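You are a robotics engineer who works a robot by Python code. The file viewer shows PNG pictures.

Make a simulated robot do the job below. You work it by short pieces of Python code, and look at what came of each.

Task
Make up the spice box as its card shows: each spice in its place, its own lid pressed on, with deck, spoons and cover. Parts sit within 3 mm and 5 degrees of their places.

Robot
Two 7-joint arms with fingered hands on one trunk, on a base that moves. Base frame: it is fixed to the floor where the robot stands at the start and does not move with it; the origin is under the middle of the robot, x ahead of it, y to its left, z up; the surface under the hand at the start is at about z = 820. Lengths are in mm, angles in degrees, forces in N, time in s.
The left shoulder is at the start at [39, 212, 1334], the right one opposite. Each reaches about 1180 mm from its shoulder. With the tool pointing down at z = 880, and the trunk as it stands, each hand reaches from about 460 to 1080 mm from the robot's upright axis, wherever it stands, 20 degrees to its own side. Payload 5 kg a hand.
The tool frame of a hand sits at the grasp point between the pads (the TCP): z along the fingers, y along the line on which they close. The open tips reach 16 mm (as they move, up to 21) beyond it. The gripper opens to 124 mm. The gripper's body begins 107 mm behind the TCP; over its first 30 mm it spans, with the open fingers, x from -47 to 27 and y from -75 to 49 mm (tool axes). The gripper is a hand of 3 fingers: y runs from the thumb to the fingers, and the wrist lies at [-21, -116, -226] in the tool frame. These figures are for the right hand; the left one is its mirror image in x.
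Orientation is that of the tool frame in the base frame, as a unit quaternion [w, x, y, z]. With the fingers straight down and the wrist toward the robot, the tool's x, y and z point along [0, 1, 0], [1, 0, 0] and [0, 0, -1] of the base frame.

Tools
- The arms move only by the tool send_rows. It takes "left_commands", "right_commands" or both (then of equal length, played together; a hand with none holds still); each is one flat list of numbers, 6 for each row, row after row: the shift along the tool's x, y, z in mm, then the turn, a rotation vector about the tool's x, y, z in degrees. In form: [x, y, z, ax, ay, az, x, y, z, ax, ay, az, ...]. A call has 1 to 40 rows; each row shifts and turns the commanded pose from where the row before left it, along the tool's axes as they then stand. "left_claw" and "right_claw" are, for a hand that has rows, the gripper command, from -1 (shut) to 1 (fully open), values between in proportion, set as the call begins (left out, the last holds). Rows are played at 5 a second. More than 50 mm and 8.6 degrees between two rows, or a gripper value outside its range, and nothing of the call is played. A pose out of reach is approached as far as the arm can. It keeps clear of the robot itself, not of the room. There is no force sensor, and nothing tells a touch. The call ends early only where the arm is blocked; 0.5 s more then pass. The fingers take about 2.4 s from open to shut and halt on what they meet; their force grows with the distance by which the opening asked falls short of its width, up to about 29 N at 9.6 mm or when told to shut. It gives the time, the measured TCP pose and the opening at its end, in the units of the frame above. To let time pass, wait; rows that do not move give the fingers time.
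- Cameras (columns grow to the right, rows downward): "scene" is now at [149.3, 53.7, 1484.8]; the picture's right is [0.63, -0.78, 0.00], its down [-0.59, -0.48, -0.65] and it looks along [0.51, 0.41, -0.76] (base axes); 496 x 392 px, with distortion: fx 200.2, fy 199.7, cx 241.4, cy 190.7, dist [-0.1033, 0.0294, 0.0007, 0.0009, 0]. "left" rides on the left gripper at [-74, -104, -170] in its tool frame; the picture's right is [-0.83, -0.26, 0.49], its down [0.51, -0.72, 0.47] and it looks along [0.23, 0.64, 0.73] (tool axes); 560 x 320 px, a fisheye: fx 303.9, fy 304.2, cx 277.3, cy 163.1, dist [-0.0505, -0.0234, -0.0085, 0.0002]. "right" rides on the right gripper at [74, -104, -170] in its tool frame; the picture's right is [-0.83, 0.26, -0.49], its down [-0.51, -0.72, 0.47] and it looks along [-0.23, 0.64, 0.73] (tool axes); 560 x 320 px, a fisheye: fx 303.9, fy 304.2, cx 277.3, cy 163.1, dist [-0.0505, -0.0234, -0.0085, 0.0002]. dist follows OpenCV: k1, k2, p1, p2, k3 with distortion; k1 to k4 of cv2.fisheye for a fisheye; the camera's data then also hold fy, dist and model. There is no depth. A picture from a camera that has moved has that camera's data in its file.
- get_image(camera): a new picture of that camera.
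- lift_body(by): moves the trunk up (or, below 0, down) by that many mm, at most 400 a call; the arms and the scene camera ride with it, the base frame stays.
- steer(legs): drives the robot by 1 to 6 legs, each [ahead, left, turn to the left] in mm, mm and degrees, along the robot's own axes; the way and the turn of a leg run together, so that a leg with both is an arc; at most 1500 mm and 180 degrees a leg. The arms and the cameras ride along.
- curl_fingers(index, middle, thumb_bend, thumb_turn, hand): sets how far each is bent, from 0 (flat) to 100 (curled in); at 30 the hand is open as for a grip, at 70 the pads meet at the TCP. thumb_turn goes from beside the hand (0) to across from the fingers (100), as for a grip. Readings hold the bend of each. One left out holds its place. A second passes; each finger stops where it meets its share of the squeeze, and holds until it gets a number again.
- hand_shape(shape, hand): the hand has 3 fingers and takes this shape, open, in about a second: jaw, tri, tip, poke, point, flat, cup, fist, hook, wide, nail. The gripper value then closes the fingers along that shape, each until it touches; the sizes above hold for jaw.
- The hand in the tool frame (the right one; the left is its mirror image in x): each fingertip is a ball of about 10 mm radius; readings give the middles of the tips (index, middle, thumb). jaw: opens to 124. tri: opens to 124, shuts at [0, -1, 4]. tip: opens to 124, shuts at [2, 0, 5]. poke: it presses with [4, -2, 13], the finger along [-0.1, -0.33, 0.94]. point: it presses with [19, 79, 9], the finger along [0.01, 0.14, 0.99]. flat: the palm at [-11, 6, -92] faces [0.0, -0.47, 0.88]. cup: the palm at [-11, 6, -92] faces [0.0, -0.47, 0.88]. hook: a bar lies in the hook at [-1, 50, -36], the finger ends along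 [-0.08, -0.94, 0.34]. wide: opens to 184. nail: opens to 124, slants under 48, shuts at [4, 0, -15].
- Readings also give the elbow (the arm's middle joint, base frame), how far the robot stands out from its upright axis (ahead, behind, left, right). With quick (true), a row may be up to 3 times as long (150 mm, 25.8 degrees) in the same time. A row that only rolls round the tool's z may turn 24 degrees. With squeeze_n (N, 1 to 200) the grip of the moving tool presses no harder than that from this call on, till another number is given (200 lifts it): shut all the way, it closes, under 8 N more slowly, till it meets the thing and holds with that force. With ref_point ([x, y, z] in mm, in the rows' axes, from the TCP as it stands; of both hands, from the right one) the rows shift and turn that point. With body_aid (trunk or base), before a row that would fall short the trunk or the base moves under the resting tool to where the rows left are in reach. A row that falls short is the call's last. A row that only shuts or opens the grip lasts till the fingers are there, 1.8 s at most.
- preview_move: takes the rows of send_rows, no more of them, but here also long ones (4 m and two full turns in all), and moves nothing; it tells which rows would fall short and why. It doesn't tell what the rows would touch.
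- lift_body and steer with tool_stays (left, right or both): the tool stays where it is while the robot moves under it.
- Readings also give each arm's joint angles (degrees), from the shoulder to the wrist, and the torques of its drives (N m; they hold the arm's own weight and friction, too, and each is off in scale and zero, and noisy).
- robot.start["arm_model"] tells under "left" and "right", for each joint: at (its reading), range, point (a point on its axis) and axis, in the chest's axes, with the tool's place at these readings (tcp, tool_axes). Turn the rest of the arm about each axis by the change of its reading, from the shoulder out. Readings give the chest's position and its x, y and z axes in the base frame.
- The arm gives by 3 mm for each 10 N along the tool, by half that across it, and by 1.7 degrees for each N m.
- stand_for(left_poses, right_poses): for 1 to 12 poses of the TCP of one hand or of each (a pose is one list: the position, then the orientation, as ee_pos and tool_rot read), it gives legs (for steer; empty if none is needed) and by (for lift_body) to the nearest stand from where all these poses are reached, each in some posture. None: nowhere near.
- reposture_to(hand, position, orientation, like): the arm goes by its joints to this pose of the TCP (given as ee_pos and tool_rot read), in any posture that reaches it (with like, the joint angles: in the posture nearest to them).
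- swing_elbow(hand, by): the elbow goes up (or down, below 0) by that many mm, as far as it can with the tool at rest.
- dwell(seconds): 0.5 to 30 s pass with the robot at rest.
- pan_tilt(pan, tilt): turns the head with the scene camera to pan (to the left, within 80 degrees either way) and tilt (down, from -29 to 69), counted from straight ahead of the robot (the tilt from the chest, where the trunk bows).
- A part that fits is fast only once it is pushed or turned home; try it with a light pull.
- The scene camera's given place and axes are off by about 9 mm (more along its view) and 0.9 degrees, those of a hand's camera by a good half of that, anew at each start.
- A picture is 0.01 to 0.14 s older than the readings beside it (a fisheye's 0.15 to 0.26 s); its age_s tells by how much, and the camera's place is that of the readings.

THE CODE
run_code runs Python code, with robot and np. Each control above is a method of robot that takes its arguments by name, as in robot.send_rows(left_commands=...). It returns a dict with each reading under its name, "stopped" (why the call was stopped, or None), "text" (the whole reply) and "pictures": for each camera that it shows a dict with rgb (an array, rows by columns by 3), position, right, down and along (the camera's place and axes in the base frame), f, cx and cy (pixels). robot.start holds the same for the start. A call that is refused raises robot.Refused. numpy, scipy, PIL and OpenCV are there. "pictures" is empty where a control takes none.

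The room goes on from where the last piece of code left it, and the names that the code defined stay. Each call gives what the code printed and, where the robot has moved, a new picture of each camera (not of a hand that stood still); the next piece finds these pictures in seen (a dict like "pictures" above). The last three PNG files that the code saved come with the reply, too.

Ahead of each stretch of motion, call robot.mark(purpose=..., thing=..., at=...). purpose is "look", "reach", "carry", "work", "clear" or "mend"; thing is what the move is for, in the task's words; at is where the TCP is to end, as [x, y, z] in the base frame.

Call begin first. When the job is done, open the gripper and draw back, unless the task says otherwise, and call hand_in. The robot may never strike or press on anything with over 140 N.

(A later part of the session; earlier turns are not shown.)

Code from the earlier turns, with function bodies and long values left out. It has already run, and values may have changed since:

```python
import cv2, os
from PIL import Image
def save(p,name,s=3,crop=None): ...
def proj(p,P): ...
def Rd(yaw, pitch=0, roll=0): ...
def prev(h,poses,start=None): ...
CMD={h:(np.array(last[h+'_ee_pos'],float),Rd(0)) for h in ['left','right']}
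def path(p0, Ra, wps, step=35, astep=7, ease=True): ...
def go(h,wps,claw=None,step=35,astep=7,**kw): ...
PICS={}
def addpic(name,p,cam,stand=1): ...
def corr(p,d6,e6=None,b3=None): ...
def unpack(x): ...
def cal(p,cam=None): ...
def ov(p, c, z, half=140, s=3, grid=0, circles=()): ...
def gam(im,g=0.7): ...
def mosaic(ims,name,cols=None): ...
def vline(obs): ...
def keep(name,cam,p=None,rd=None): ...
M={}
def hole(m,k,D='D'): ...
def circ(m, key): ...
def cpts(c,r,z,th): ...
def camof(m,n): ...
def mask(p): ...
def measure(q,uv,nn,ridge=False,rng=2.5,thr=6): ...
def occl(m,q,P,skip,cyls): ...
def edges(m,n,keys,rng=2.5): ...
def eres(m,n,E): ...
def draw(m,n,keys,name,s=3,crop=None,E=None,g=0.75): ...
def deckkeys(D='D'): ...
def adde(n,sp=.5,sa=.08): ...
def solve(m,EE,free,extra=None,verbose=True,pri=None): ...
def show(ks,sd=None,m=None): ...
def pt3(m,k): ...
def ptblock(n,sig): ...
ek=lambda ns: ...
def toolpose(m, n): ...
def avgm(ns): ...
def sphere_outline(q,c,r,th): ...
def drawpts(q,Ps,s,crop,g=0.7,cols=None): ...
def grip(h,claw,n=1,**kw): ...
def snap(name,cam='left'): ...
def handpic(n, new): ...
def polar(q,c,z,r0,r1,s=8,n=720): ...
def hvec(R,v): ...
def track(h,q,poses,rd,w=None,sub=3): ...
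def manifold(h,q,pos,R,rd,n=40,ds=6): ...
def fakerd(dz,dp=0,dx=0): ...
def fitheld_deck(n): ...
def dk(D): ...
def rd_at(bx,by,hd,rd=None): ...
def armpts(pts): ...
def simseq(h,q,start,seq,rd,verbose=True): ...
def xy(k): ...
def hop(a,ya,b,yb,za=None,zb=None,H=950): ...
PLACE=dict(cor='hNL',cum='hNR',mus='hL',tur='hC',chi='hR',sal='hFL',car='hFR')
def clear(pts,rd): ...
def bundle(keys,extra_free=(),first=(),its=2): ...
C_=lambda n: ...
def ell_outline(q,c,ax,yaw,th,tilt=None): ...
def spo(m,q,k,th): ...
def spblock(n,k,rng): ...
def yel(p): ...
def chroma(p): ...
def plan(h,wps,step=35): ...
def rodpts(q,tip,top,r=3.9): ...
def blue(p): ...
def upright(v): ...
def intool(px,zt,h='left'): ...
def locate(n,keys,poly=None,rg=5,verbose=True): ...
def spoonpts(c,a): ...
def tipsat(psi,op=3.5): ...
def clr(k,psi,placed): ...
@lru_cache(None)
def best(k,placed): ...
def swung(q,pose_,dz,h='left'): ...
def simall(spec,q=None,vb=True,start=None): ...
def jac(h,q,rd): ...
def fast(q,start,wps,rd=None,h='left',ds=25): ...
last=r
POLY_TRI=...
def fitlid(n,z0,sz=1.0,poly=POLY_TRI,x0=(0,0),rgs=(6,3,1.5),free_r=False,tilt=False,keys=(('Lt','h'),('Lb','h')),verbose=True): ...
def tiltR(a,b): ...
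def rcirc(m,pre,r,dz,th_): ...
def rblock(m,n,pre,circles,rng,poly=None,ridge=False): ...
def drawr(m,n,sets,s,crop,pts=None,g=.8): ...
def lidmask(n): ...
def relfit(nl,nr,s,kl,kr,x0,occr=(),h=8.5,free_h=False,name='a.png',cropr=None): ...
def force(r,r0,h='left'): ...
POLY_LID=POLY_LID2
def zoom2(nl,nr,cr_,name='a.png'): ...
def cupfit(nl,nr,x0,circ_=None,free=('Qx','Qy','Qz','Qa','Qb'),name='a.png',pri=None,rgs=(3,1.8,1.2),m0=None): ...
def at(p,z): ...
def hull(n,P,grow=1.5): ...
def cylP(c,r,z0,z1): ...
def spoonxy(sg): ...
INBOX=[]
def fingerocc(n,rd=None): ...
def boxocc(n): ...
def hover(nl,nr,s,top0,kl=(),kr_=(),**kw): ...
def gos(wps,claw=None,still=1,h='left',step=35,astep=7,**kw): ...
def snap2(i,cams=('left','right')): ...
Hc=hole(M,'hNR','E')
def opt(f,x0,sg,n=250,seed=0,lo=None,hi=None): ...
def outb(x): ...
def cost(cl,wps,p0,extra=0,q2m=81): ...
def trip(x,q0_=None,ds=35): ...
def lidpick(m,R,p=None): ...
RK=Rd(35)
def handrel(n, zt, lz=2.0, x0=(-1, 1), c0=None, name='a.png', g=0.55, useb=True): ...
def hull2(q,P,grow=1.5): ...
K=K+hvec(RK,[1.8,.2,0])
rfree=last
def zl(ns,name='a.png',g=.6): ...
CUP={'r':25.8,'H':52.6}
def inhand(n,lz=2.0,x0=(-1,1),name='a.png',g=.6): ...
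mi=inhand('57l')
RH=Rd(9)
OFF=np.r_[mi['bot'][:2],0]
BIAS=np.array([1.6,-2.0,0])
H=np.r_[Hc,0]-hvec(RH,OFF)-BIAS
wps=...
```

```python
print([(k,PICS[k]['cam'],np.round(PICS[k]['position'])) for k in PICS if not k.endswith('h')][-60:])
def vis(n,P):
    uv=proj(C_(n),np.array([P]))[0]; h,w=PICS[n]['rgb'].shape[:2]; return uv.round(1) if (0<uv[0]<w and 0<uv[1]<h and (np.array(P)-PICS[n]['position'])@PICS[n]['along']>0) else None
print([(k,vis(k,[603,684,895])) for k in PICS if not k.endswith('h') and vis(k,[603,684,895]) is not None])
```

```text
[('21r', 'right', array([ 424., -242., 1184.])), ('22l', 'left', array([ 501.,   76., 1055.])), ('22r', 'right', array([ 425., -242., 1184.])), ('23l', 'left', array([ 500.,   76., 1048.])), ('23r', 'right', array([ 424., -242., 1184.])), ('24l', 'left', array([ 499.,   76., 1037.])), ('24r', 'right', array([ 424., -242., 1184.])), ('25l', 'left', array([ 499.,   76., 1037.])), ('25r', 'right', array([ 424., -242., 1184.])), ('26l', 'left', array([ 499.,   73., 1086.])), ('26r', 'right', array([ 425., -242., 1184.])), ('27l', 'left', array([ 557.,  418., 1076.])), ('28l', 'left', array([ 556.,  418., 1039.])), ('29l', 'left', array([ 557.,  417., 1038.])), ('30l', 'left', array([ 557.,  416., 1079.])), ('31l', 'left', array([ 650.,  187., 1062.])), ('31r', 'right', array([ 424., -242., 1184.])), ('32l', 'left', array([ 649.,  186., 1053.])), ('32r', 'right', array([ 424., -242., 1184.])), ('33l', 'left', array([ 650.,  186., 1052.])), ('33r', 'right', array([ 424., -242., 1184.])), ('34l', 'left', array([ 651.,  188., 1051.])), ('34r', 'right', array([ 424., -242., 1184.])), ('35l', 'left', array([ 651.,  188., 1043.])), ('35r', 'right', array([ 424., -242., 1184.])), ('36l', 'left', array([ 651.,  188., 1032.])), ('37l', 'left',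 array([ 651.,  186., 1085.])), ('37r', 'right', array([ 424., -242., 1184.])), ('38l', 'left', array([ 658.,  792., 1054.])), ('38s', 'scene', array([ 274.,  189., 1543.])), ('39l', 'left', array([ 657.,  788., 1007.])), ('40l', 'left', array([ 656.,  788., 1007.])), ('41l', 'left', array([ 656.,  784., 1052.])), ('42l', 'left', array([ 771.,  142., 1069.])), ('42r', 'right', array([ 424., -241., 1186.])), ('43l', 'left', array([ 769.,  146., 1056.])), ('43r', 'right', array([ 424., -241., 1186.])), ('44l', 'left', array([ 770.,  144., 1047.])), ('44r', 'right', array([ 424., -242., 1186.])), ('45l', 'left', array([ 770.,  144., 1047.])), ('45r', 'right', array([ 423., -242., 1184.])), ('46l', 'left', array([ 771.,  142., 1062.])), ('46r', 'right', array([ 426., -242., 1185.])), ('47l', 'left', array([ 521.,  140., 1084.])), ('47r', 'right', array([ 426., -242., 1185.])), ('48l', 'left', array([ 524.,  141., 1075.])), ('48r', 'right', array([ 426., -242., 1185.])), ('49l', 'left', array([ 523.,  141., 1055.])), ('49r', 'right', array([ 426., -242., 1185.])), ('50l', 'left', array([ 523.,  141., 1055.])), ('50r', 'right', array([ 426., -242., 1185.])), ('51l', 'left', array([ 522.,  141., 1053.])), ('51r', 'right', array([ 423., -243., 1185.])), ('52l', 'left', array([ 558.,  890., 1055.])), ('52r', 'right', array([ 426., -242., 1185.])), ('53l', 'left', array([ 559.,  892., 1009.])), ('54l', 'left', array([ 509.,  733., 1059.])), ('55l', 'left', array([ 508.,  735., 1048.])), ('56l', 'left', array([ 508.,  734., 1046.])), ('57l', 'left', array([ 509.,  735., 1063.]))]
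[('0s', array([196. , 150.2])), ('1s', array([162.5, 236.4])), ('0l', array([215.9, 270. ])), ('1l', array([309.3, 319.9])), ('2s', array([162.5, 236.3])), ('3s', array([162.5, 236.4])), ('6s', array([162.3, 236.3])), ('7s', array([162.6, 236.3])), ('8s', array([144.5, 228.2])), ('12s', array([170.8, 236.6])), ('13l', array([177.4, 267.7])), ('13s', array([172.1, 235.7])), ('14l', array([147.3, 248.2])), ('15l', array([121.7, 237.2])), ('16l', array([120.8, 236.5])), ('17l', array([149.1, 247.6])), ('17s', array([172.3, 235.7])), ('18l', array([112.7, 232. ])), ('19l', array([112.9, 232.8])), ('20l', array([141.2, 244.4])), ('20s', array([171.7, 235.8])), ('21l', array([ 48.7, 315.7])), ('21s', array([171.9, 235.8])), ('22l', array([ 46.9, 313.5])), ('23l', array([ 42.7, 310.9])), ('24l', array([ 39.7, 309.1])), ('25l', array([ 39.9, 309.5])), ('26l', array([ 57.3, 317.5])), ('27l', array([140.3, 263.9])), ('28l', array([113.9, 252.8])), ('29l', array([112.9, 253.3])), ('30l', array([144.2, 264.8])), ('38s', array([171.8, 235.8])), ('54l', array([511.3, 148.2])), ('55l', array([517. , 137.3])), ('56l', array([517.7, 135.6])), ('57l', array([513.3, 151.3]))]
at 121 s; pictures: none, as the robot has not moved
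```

```python
ims=[]
NS=['0l','1s','38s','13l','14l','27l','54l','56l']
for n in NS:
    c=vis(n,[603,684,890]).astype(int); c=np.clip(c,20,[539,299] if PICS[n]['cam']!='scene' else [470,370])
    im=cv2.resize(gam(PICS[n]['rgb'],.7)[c[1]-20:c[1]+20,c[0]-20:c[0]+20],None,fx=10,fy=10,interpolation=cv2.INTER_CUBIC).copy(); cv2.putText(im,'%s %d %d'%(n,c[0]-20,c[1]-20),(5,20),0,.7,(255,255,0),2); ims.append(im)
mosaic(ims,'a.png',4); save(gam(PICS['57l']['rgb'],.7),'b.png',4,crop=(340,30,560,320))
```

```text
at 121 s; pictures: a.png, b.png
```

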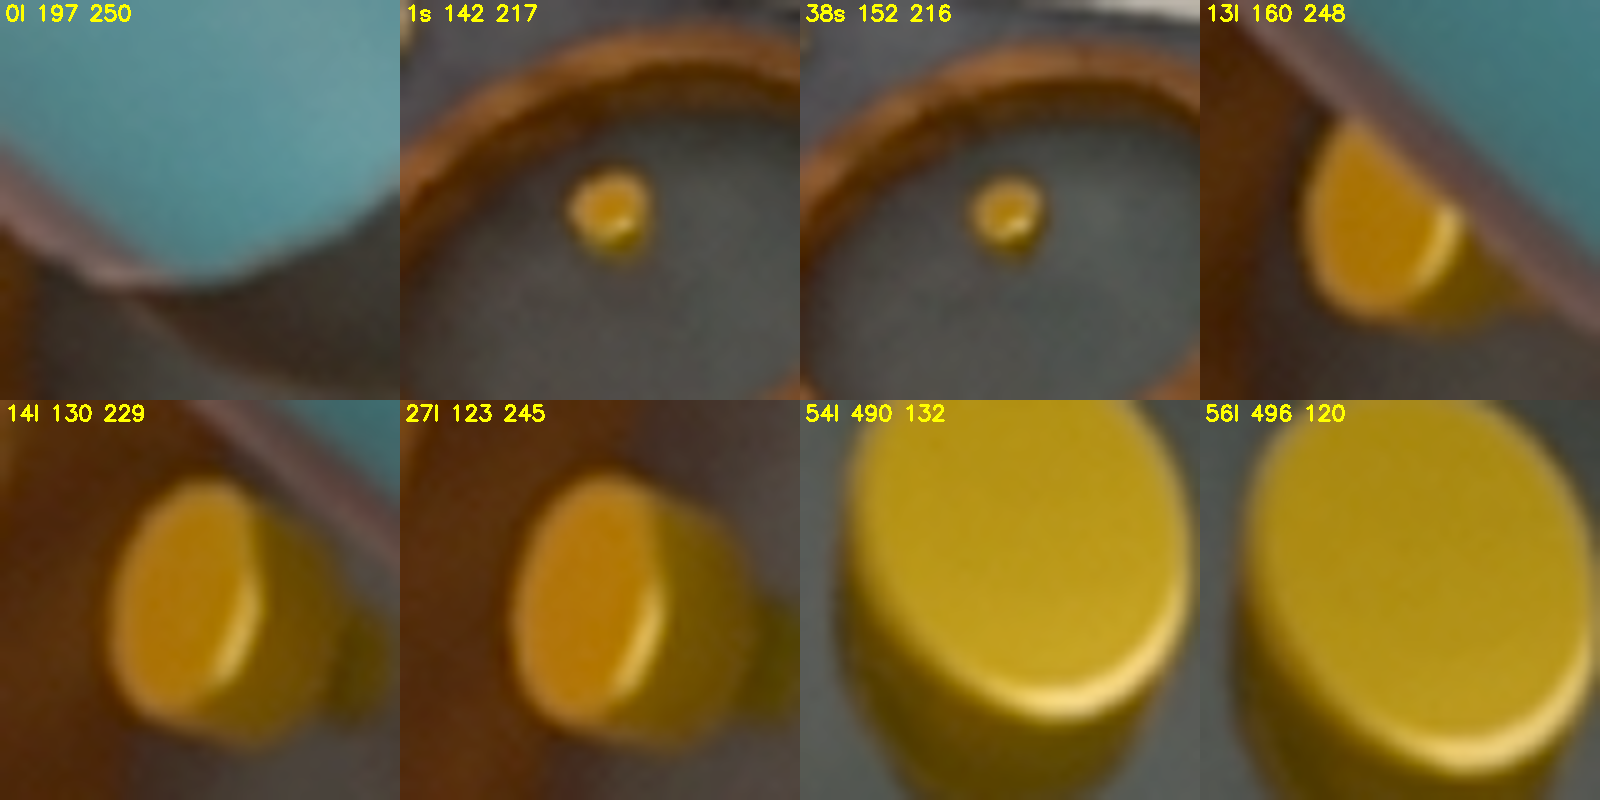

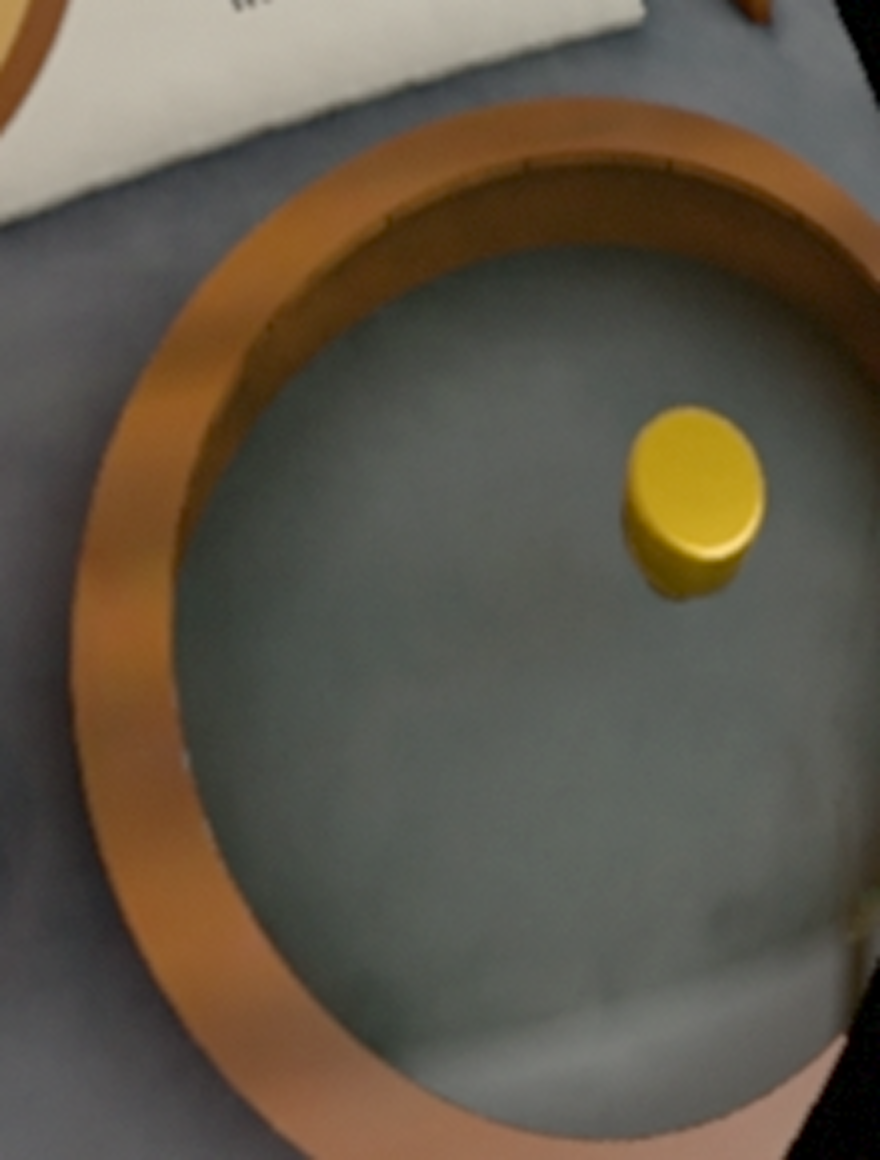

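```python
NS=['14l','27l','28l','30l','54l','56l','57l']
m=dict(M); m.update(Nx=603.,Ny=684.,Nz=896.,Na=0.,Nb=0.,Nr=13.,Nh=-12.)
for n in NS:
    for i in range(6): m.setdefault(n+'e'+str(i),0.)
    PICS[n]['occ']=[]
LC=[('Nr',0,'far'),('Nr',0,'near')]
for rg in (5,3,2,1.3):
    ex=[];pts={}
    for n in NS:
        f,p1=rblock(m,n,'N',LC,rg); ex.append(f); pts[n]=p1
    sd=solve(m,{},['Nx','Ny','Nz','Nr'],ex,verbose=False)
show(['Nx','Ny','Nz','Nr'],sd,m); print([np.std(f(m)).round(2) for f in ex])
ims=[]
for n in NS:
    c=vis(n,[603,684,888]).astype(int); ims.append(drawr(m,n,[('N',[('Nr',0,0),('Nr',-12,0),(7,-24,0)])],7,(c[0]-30,c[1]-30,c[0]+30,c[1]+30),pts[n]))
mosaic(ims,'a.png',4); MK=m
```

```text
Nx=603.16±0.08  Ny=683.04±0.06  Nz=894.78±0.10  Nr=13.73±0.04
numpy/_core/_methods.py:222: RuntimeWarning: Degrees of freedom <= 0 for slice
  ret = _var(a, axis=axis, dtype=dtype, out=out, ddof=ddof,
numpy/_core/_methods.py:180: RuntimeWarning: invalid value encountered in divide
  arrmean = um.true_divide(arrmean, div, out=arrmean,
numpy/_core/_methods.py:214: RuntimeWarning: invalid value encountered in scalar divide
  ret = ret.dtype.type(ret / rcount)
[np.float64(0.6), np.float64(0.78), np.float64(0.96), np.float64(nan), np.float64(1.13), np.float64(0.69), np.float64(1.44)]
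at 121 s; pictures: a.png
```

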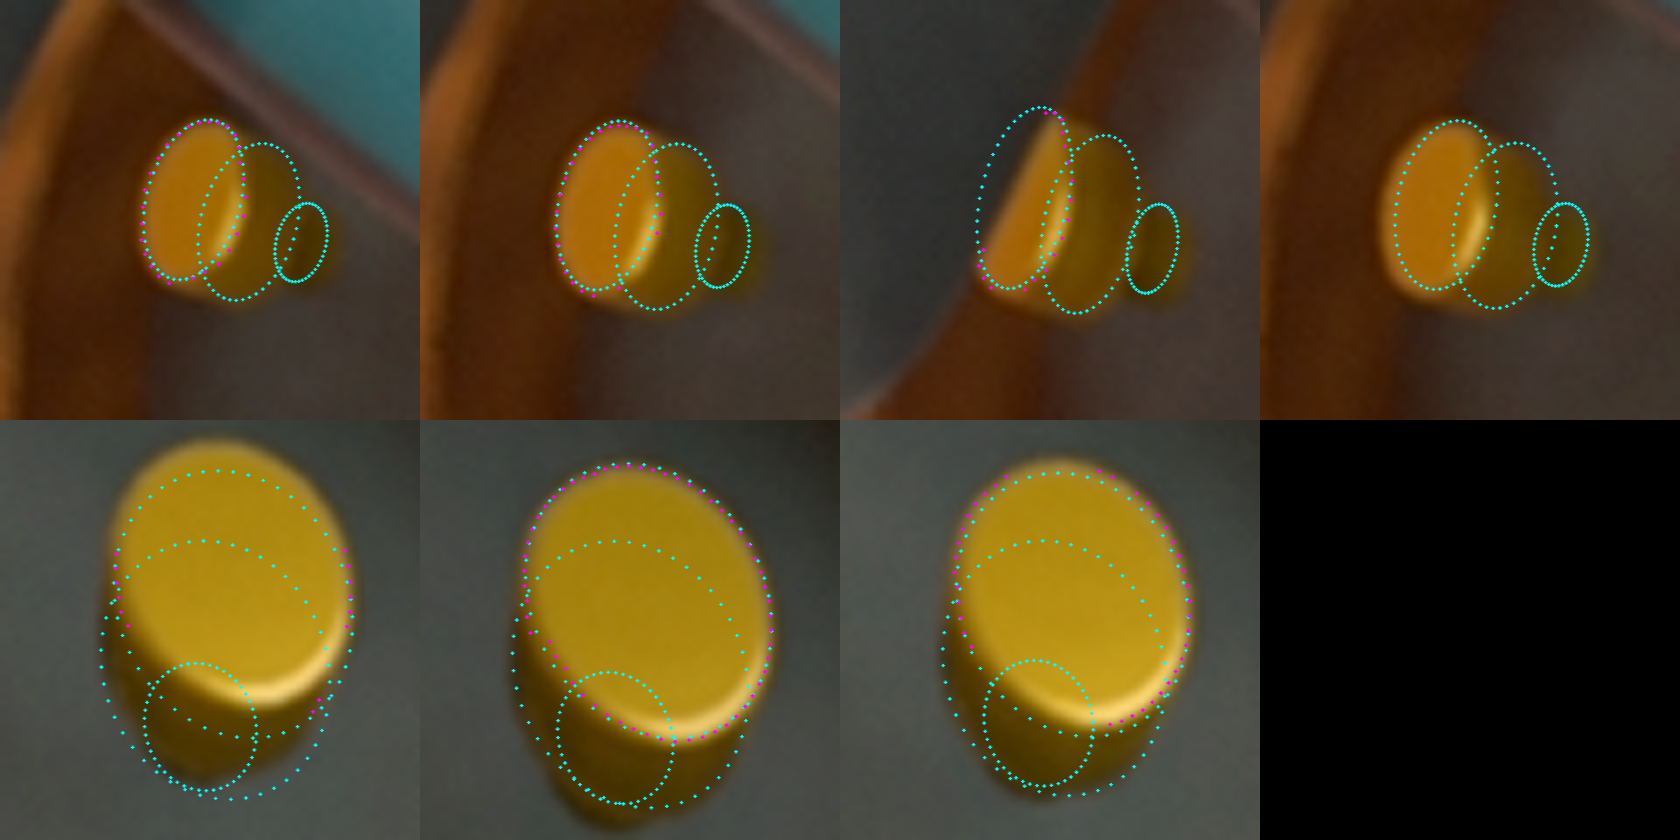

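```python
robot.mark(purpose='carry',thing='cumin cup',at=list(at(H,884)))
gos(wps); snap2(58)
ZLID=887.7
m=hover('58l','58r','cum',np.r_[hole(M,'hNR','E'),909],kl=[('Cr','tur')],kr_=[('Cr','tur'),('Cr','chi'),('Cr','mus')])
```

```text
left t 126.9 stop None pos [646.4 129.2 906.1] err [-1.5  0.5  0.1] rot [-0.1 -0.2 -0.1] w 43.8 elbow uvz [ 530.  450. 1022.]
   q [44.7, 27.8, -67.4, 124.5, 7.3, -103.0, 78.1] tips [[-12.4, 29.2, 5.4], [12.7, 31.2, 4.6], [-0.1, -33.9, 3.4]] bend [57.0, 56.0, 57.0, 100.0] base [146.1, 143.6, -0.1] chest [139.8, 144.2, 1373.2]
{'58l': (82, 0.25)}
true-cmd [ 1.3 -0.8  1.9] tilt [-0.1 -0.4 -0.2]
{'58r': (77, 0.27)}
Qx=648.02±0.25  Qy=130.08±0.16  Qz=909.47±0.37  Qa=-0.45±0.29  Qb=2.01±0.21
[(67, np.float64(0.63)), (45, np.float64(0.58))]
bottom [648.4 128.2 856.9]
bottom-hole [0.5 0.4] top-hole [0.1 2.2]
hand-frame top [-0.8  2.3  1.6] bottom [ -1.    0.6 -51. ]
at 127 s; pictures: scene, left, a.png
```

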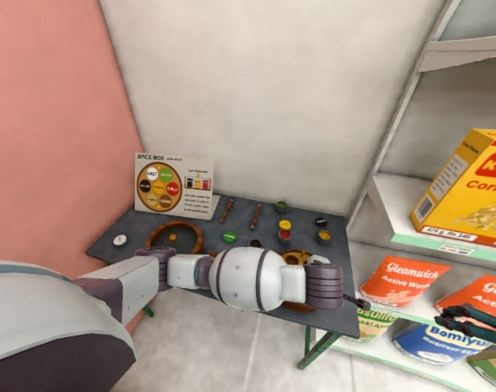

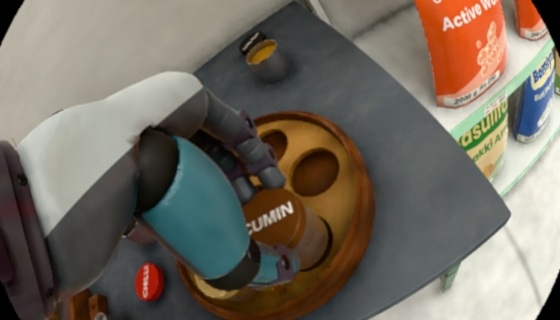

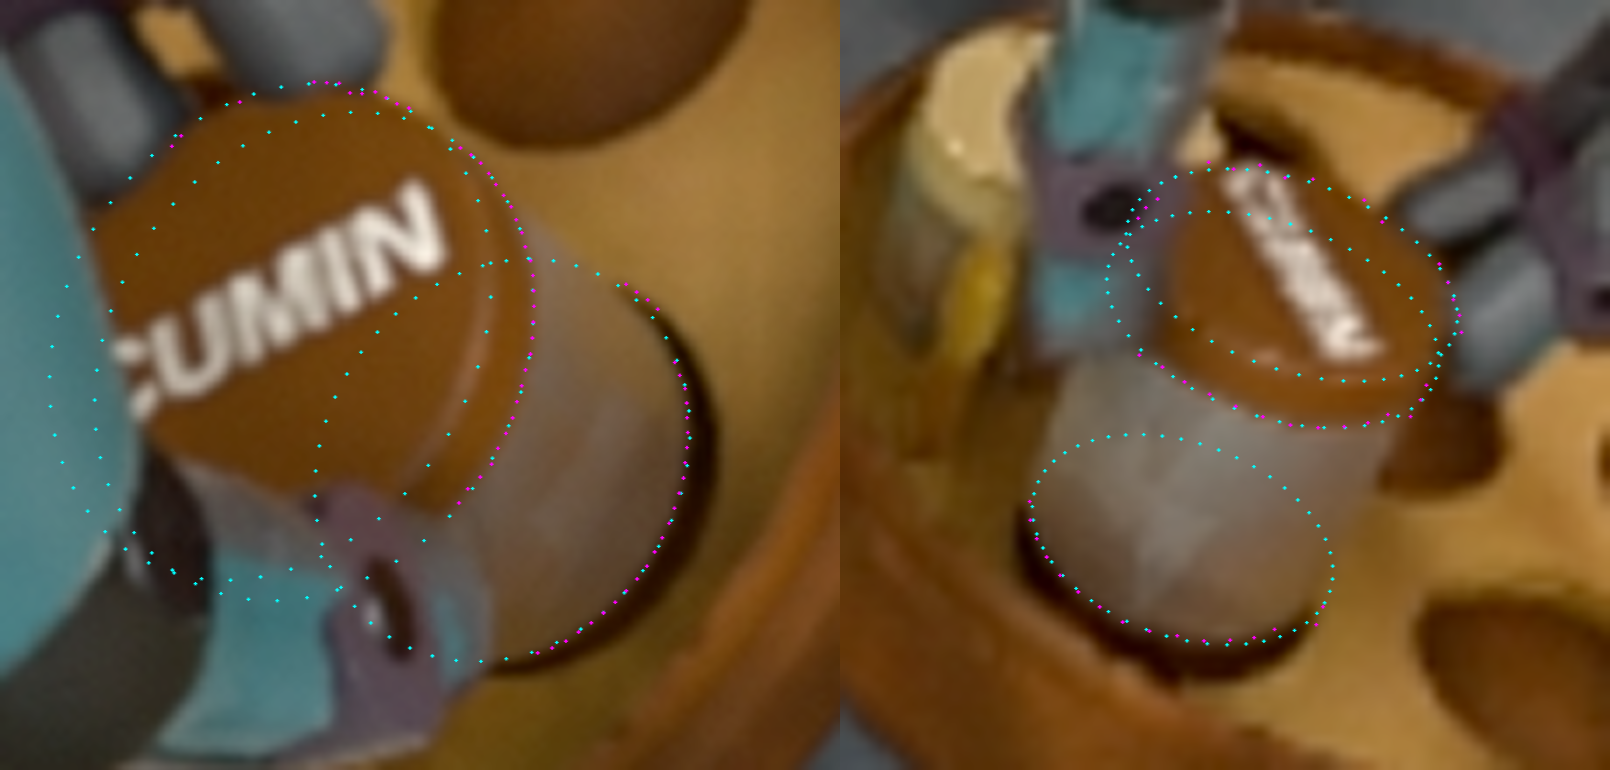

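```python
rfree=last; H=H+[-.2,-.4,0]
gos([(at(H,897),RH,4.5),(at(H+[0,-.6,0],883),RH,7)]); H=H+[0,-.6,0]
print(force(last,rfree)); snap2(59)
m=hover('59l','59r','cum',np.r_[hole(M,'hNR','E'),887.5],kl=[('Cr','tur')],kr_=[('Cr','tur'),('Cr','chi'),('Cr','mus')],circ_=[(27.0,0,'far'),(27.3,'Qh','near')])
```

```text
left t 128.4 stop None pos [647.1 127.5 884.5] err [-0.6 -0.2  1.5] rot [-0.1 -0.5 -0.1] w 43.8 elbow uvz [ 522.  451. 1014.]
   q [44.0, 28.0, -68.8, 122.7, 5.9, -100.6, 79.1] tips [[-12.4, 29.2, 5.4], [12.7, 31.2, 4.6], [-0.1, -33.9, 3.4]] bend [57.0, 56.0, 57.0, 100.0] base [146.1, 143.7, -0.1] chest [138.6, 144.7, 1375.3]
(array([-1. ,  1.8,  5.1]), array([-0.1, -0.2,  0.3, -0.1,  0.2, -0.3, -0. ]))
{'59l': (79, 0.17)}
true-cmd [ 2.  -1.5  2.9] tilt [-0.2 -0.5 -0.1]
{'59r': (61, 0.21)}
Qx=648.08±0.35  Qy=128.01±0.23  Qz=888.53±0.52  Qa=0.23±0.76  Qb=1.05±0.85
[(39, np.float64(0.56)), (29, np.float64(0.71))]
bottom [647.9 127.  835.9]
bottom-hole [-0.1 -0.8] top-hole [0.2 0.1]
hand-frame top [-1.2  2.   2.6] bottom [ -2.    1.4 -50. ]
at 128 s; pictures: scene, left, a.png
```

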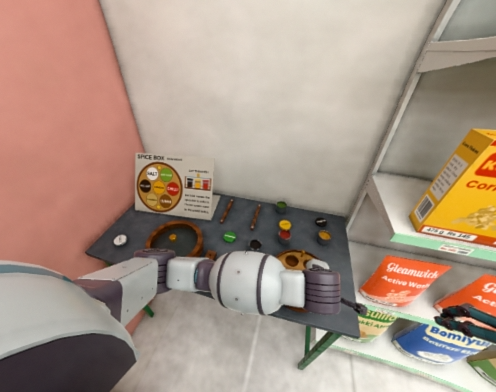

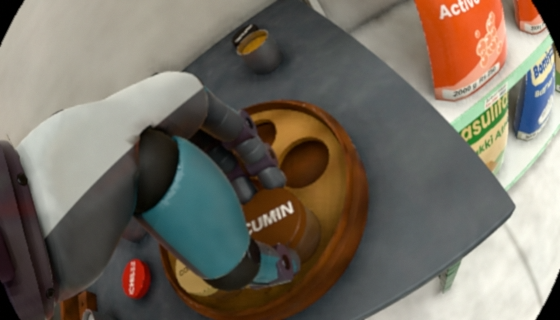

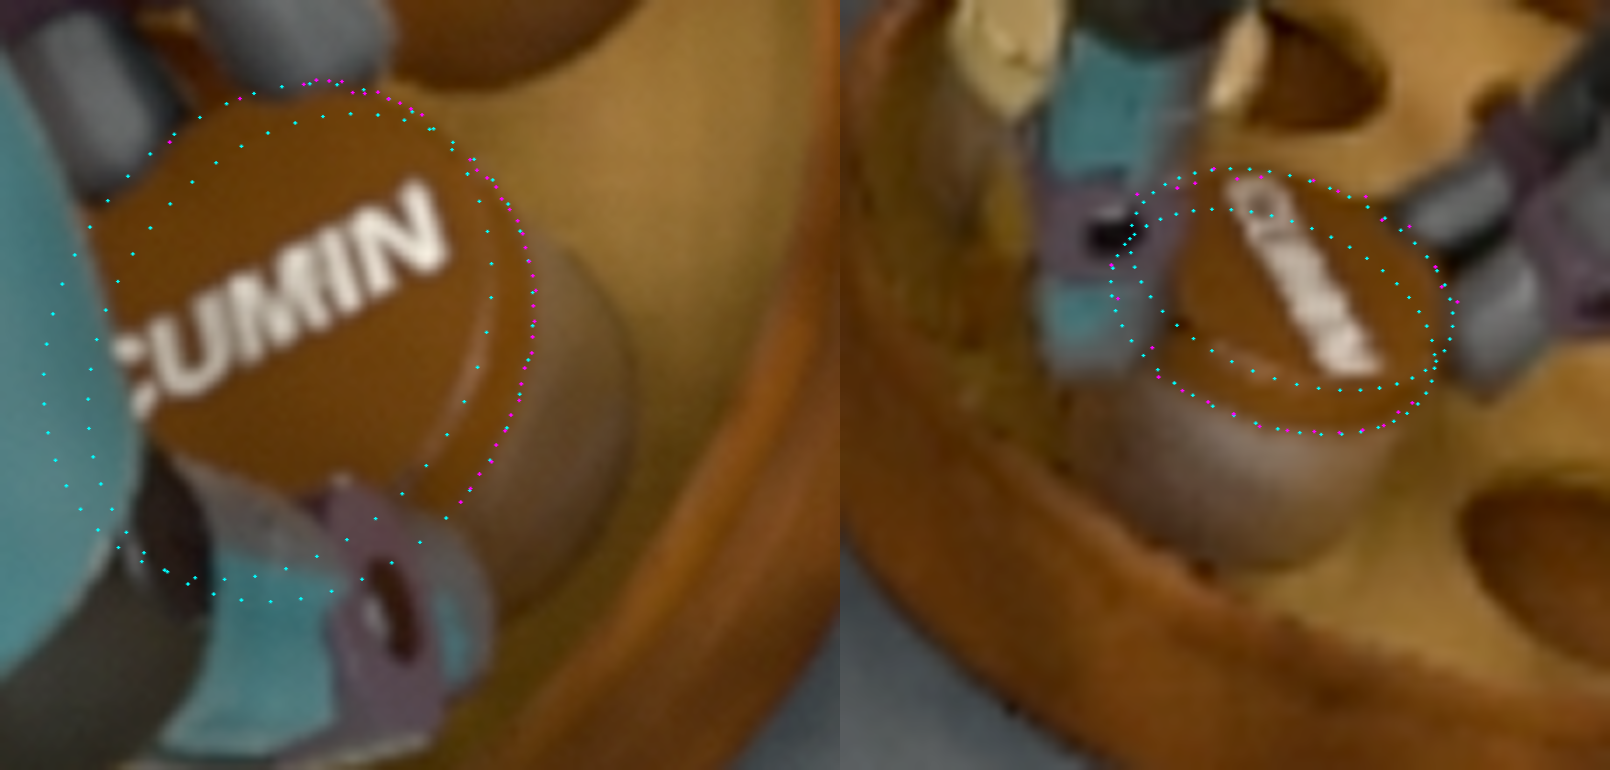

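```python
q0=np.array(last['left_joint angles'])
def cyc(s,q,start,ly,cy,hy,verbose=True,Rl=None,Rc_=None):
    L,C,Hh=xy('L'+s),xy('C'+s),hole(M,PLACE[s],'E'); RL,RK,RHh=Rl if Rl is not None else Rd(ly),Rc_ if Rc_ is not None else Rd(cy),Rd(hy)
    legs=[[(at(start[0],920),start[1]),(at(L,925),RL),(at(L,837),RL)],[(at(L,897),RL),(at(C,900),RK),(at(C,876),RK)],[(at(C,955),RK),(at(Hh,955),RHh),(at(Hh,884),RHh)]]
    for w in legs:
        q,cl,mk=fast(q,start,w); start=w[-1]
        if verbose: print(s,q.round(),cl,mk[-1])
    return q,start
q,st=cyc('tur',q0,CMD['left'],-50,-55,-56)
q,st=cyc('mus',q,st,-30,-15,-14)
q,st=cyc('chi',q,st,20,27,27)
q,st=cyc('car',q,st,-20,-60,-59)
```

```text
tur [ 62.  36. -66.  72.  77. -47. -25.] {'jl': 10, 'q2': 42, 'lsh': 200, 'rsh': 244, 'wall': 311, 'tab': 60, 'body': 113} [ 609.  505. 1150.]
tur [ 67.  25. -70.  74.  68. -51. -13.] {'jl': 47, 'q2': 38, 'lsh': 213, 'rsh': 191, 'wall': 346, 'tab': 112, 'body': 191} [ 644.  407. 1152.]
tur [ 56.  44. -72. 114.  52. -53.  11.] {'jl': 25, 'q2': 45, 'lsh': 213, 'rsh': 191, 'wall': 292, 'tab': 144, 'body': 187} [ 566.  567. 1142.]
mus [ 68.  16. -67.  54.  55. -45.   6.] {'jl': 28, 'q2': 45, 'lsh': 212, 'rsh': 176, 'wall': 293, 'tab': 134, 'body': 167} [ 651.  336. 1148.]
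mus [ 48.  59. -63. 115.  34. -55.  46.] {'jl': 27, 'q2': 59, 'lsh': 183, 'rsh': 176, 'wall': 193, 'tab': 112, 'body': 162} [ 492.  667. 1178.]
mus [ 48.  48. -67. 123.  23. -71.  58.] {'jl': 15, 'q2': 61, 'lsh': 180, 'rsh': 332, 'wall': 187, 'tab': 151, 'body': 210} [ 523.  598. 1119.]
chi [ 38.  54. -63. 124.  12. -83.  86.] {'jl': 12, 'q2': 56, 'lsh': 157, 'rsh': 332, 'wall': 208, 'tab': 126, 'body': 207} [ 464.  648. 1118.]
chi [ 53.  34. -61. 100.  17. -89.  80.] {'jl': 14, 'q2': 55, 'lsh': 153, 'rsh': 235, 'wall': 209, 'tab': 109, 'body': 196} [ 576.  490. 1092.]
chi [  51.   20.  -70.  110.    9. -108.   93.] {'jl': 0, 'q2': 34, 'lsh': 213, 'rsh': 156, 'wall': 369, 'tab': 71, 'body': 141} [ 569.  380. 1042.]
car [ 49.  68. -67. 105.  48. -37.  28.] {'jl': 3, 'q2': 72, 'lsh': 178, 'rsh': 158, 'wall': 135, 'tab': 65, 'body': 139} [ 455.  714. 1228.]
car [ 72.  27. -65.  44.  96. -58. -58.] {'jl': 34, 'q2': 70, 'lsh': 182, 'rsh': 400, 'wall': 140, 'tab': 112, 'body': 208} [ 659.  429. 1194.]
car [ 64.  39. -77. 103.  60. -49.   3.] {'jl': 37, 'q2': 41, 'lsh': 213, 'rsh': 248, 'wall': 330, 'tab': 151, 'body': 202} [ 608.  522. 1164.]
at 128 s; pictures: none, as the robot has not moved
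```

```python
def release(s,claw=0.18,z1=912):
    p,R=CMD['left']; robot.mark(purpose='clear',thing=NAME[s]+' cup',at=list(at(p,z1)))
    go('left',[(at(p,884.5),R,4),(at(p,885.5),R,4),(at(p,z1),R,15)],claw=claw); INBOX.append(s)
NAME=dict(tur='turmeric',cor='coriander',cum='cumin',mus='mustard',chi='chilli',car='cardamom',sal='salt')
release('cum')
RL=Rd(-52); PL=np.r_[xy('Ltur'),0]-hvec(RL,[.5,0,0])
robot.mark(purpose='reach',thing='turmeric lid',at=list(at(PL,837)))
wps=[(at(H+[25,12,0],928),Rd(3),25),(at(PL+[-30,-18,0],925),RL,40),(at(PL,903),RL,22),(at(PL,885),RL,18)]
gos(wps); snap2(60)
m,E=fitlid('60l',838.2-last['left_ee_pos'][2]-1,sz=.3,x0=(1,0))
draw(m,'60lh',[('Lt','h'),('Lb','h')],'a.png',8,crop=(250,190,350,285),E=E); save(gam(PICS['60r']['rgb'],.75),'b.png',5,crop=(100,10,300,150))
```

```text
left t 129.7 stop None pos [647.6 127.4 912. ] err [-0.1 -0.3  0. ] rot [-0.  -0.4 -0.1] w 70.5 elbow uvz [ 533.  450. 1022.]
   q [45.0, 27.6, -67.1, 124.8, 7.6, -103.5, 77.9] tips [[-12.2, 45.7, 4.9], [13.3, 46.4, 5.1], [-0.2, -48.8, 3.4]] bend [47.0, 46.0, 49.0, 100.0] base [146.1, 143.7, -0.1] chest [140.3, 143.9, 1373.9]
left t 133.0 stop None pos [936.7 306.  883.9] err [-0.1 -1.2 -1.1] rot [ 0.1 -0.1  0.1] w 70.6 elbow uvz [ 611.  507. 1156.]
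   q [64.2, 37.7, -64.1, 75.9, 77.6, -51.5, -24.5] tips [[-12.2, 45.7, 4.9], [13.3, 46.4, 5.1], [-0.2, -48.8, 3.4]] bend [47.0, 46.0, 49.0, 100.0] base [146.0, 143.7, -0.1] chest [138.6, 143.7, 1374.5]
{'60lh': (25, 0.27)}
Lhx=1.84±0.22  Lhy=0.31±0.20  Lz=-46.71±0.30  Tz=-55.21±0.30
at 133 s; pictures: scene, left, a.png, b.png
```

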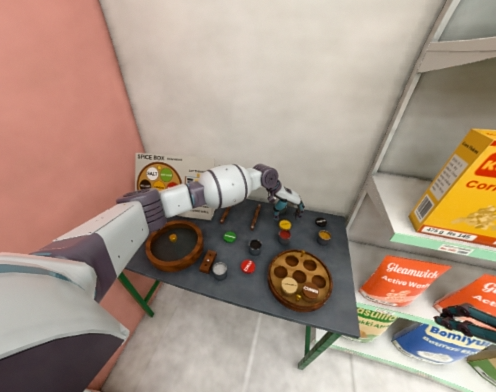

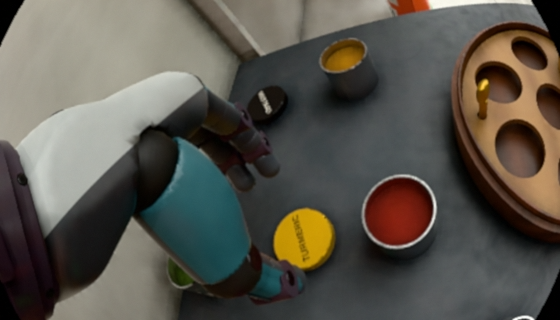

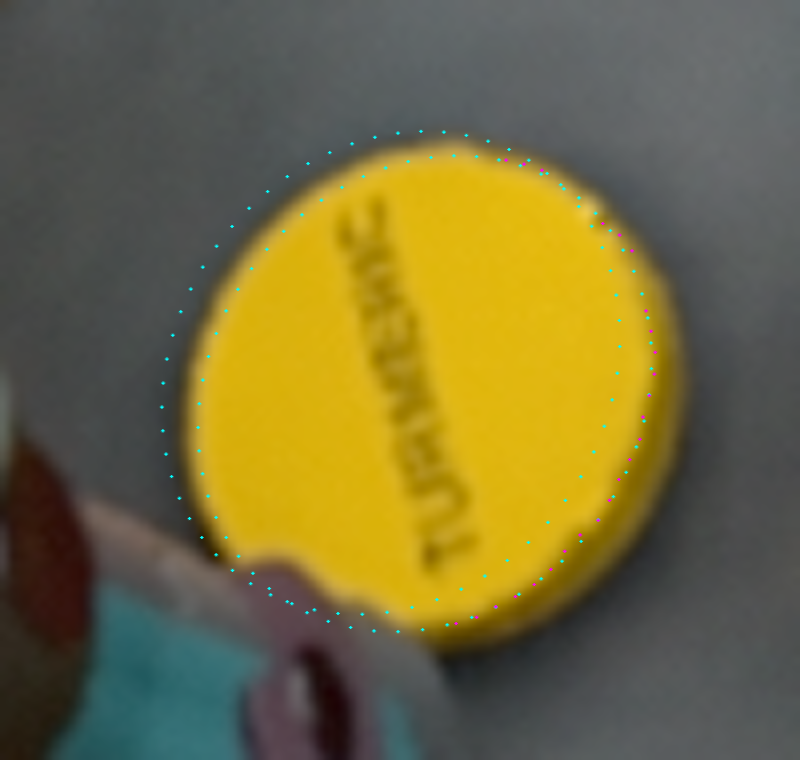

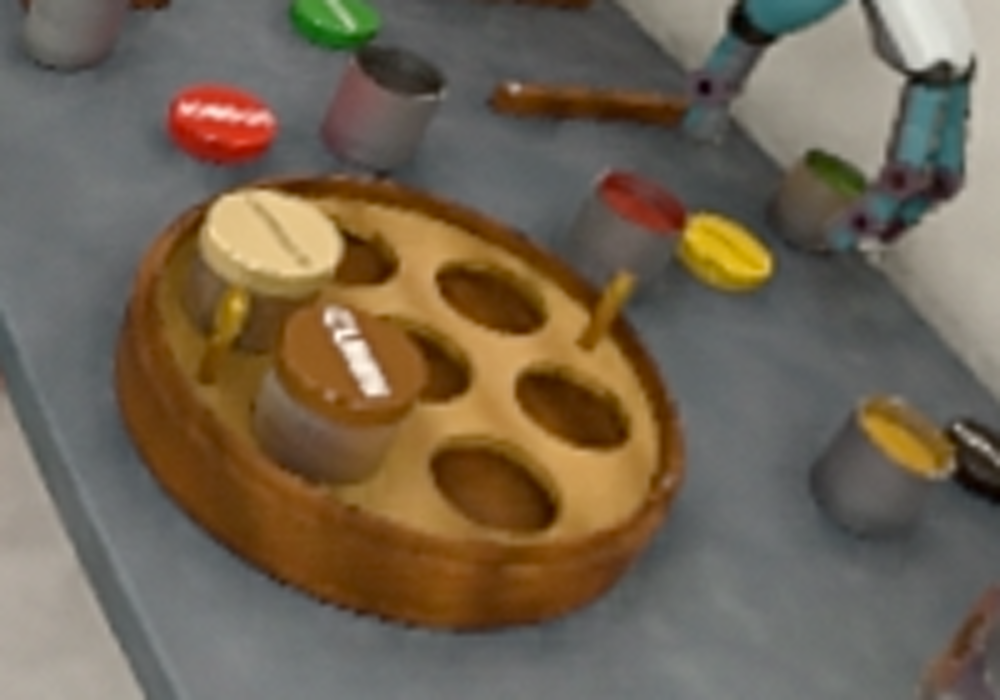

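```python
def lidgrid(n,lz,poly=POLY_TRI,span=8,name='a.png',crop=(250,190,350,285),x0=(0,0)):
    hn=n+'h'; p=handpic(n,hn); p['poly']=poly; p['occ']=[]; m=dict(M)
    for i in range(6): m[hn+'e'+str(i)]=0.
    q=camof(m,hn); mk=mask(q); img=cv2.GaussianBlur(q['rgb'].astype(np.float32),(0,0),.6); t_=np.linspace(0,2*np.pi,90,endpoint=False)
    def score(x,y):
        s=0
        for r_,dz,side,w in ((27.0,0,'far',1),(27.3,-8.5,'near',1),(26.3,0,'near',.4)):
            P=cpts((x,y),r_,lz+dz,t_); No=cpts((x,y),r_+1,lz+dz,t_)-P; face=((q['position']-P)*No).sum(1); sel=face<0 if side=='far' else face>0
            a=proj(q,P-.6*No)[sel]; b=proj(q,P+.6*No)[sel]; ii=np.round(a).astype(int); ok=mk[ii[:,1],ii[:,0]]>0
            f=lambda u:cv2.remap(img,u[None,:,0].astype(np.float32),u[None,:,1].astype(np.float32),cv2.INTER_LINEAR)[0]
            s+=w*np.sqrt(np.linalg.norm(f(a)-f(b),axis=1)[ok]).sum()
        return s
    g=np.arange(-span,span+.1,1.); S=np.array([[score(x0[0]+x,x0[1]+y) for y in g] for x in g]); i,j=np.unravel_index(S.argmax(),S.shape)
    m.update(Qx=x0[0]+g[i],Qy=x0[1]+g[j],Qz=lz,Qa=0.,Qb=0.); LC=[(27.0,0,'far'),(27.3,-8.5,'near')]
    for rg in (1.5,1.2):
        f,p1=rblock(m,hn,'Q',LC,rg); sd=solve(m,{},['Qx','Qy'],[f],verbose=False)
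    show(['Qx','Qy'],sd,m); print(len(p1),np.std(f(m)).round(2))
    if name: Image.fromarray(drawr(m,hn,[('Q',LC)],8,crop,p1,g=.7)).save(name)
    return m
m=lidgrid('60l',838.2-883.9-1)
```

```text
Qx=-1.79±0.10  Qy=-1.87±0.10
73 0.43
at 133 s; pictures: a.png
```

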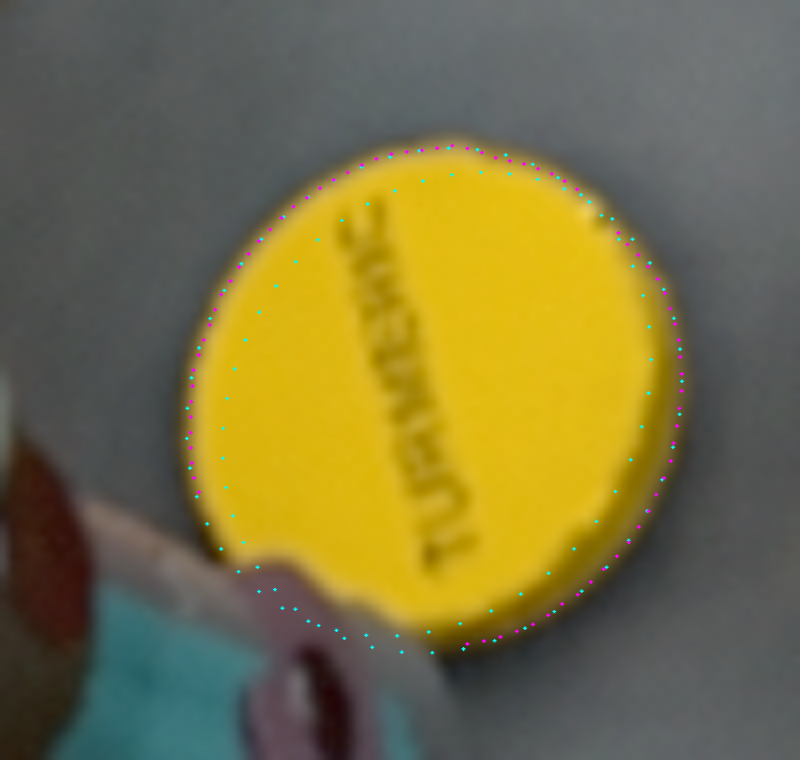

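```python
PL=PL+hvec(RL,[-1.3,-2.4,0])
go('left',[(at(PL,850),RL,18),(at(PL,837.5),RL,7)])
r=grip('left',-1,2,squeeze_n=25)
snap2(61,('left',))
m=lidgrid('61l',1.7,poly=POLY_LID,span=5,crop=(230,170,340,275))
```

```text
left t 134.2 stop None pos [934.2 306.5 836.9] err [ 0.1 -0.2 -0.6] rot [ 0.1 -0.1  0.1] w 70.6 elbow uvz [ 605.  497. 1135.]
   q [61.5, 36.0, -64.0, 72.4, 77.3, -48.6, -27.5] tips [[-12.2, 45.7, 4.9], [13.3, 46.4, 5.1], [-0.2, -48.8, 3.4]] bend [47.0, 46.0, 49.0, 100.0] base [146.1, 143.7, -0.1] chest [139.7, 143.6, 1374.1]
left t 135.9 stop None pos [934.  306.5 836.9] err [-0.1 -0.2 -0.6] rot [ 0.1 -0.1  0.2] w 45.8 elbow uvz [ 605.  497. 1135.]
   q [61.5, 36.0, -64.0, 72.5, 77.3, -48.6, -27.5] tips [[-12.9, 31.0, 5.2], [12.8, 32.9, 3.1], [-0.1, -34.5, 3.1]] bend [56.0, 56.0, 55.0, 100.0] base [146.1, 143.7, -0.1] chest [139.6, 143.6, 1374.1]
Qx=-0.75±0.13  Qy=0.84±0.09
41 0.6
at 136 s; pictures: scene, left, a.png
```

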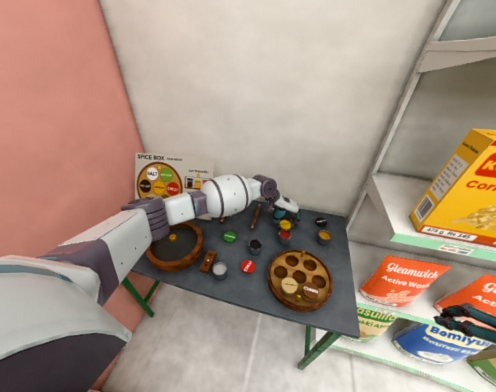

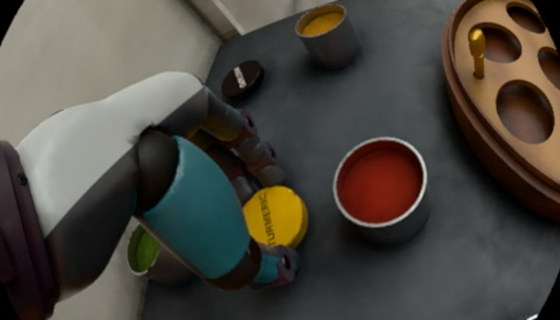

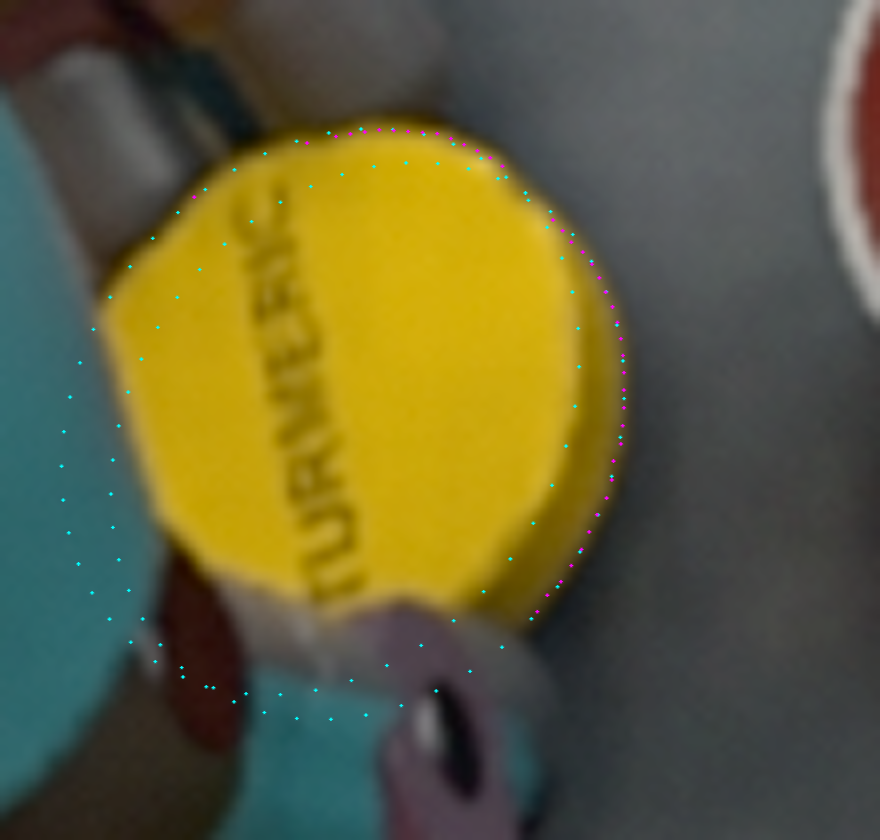

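```python
RK=Rd(-55); OFF=np.array([-1.6,.9,0])
K=np.r_[xy('Ctur'),0]-hvec(RK,OFF)-np.array([1.,-.3,0])
robot.mark(purpose='carry',thing='turmeric lid',at=list(at(K,877)))
wps=[(at(PL,858),RL,14),(at(PL+[0,-25,0],893),RL,25),(at(K+[0,22,0],903),RK,35),(at(K,897),RK,15),(at(K,889),RK,8)]
gos(wps); snap2(62)
o=handrel('62l',last['left_ee_pos'][2]+.7,lz=1.5,x0=(-1.5,.8)); save(gam(PICS['62r']['rgb'],.75),'b.png',10,crop=(230,50,330,140))
```

```text
left t 138.8 stop None pos [926.2 125.3 889.3] err [ 0.2 -0.9  0.3] rot [-0.3 -0.2 -0.1] w 43.7 elbow uvz [ 640.  404. 1143.]
   q [66.9, 25.0, -68.8, 75.5, 67.9, -51.7, -12.1] tips [[-12.9, 31.0, 5.2], [12.8, 30.8, 4.7], [-0.1, -34.5, 3.1]] bend [56.0, 56.0, 57.0, 100.0] base [146.1, 143.7, -0.1] chest [139.3, 144.4, 1374.7]
Qx=-0.89±0.12  Qy=1.00±0.09
rim 24 cup-lid (hand frame) [-2.9 -1.5] sd [0.2 0.1]
foot 4 cup-lid (hand frame) [ 0.4 -0.5] sd [0.6 0.4]
at 139 s; pictures: scene, left, a.png, b.png
```

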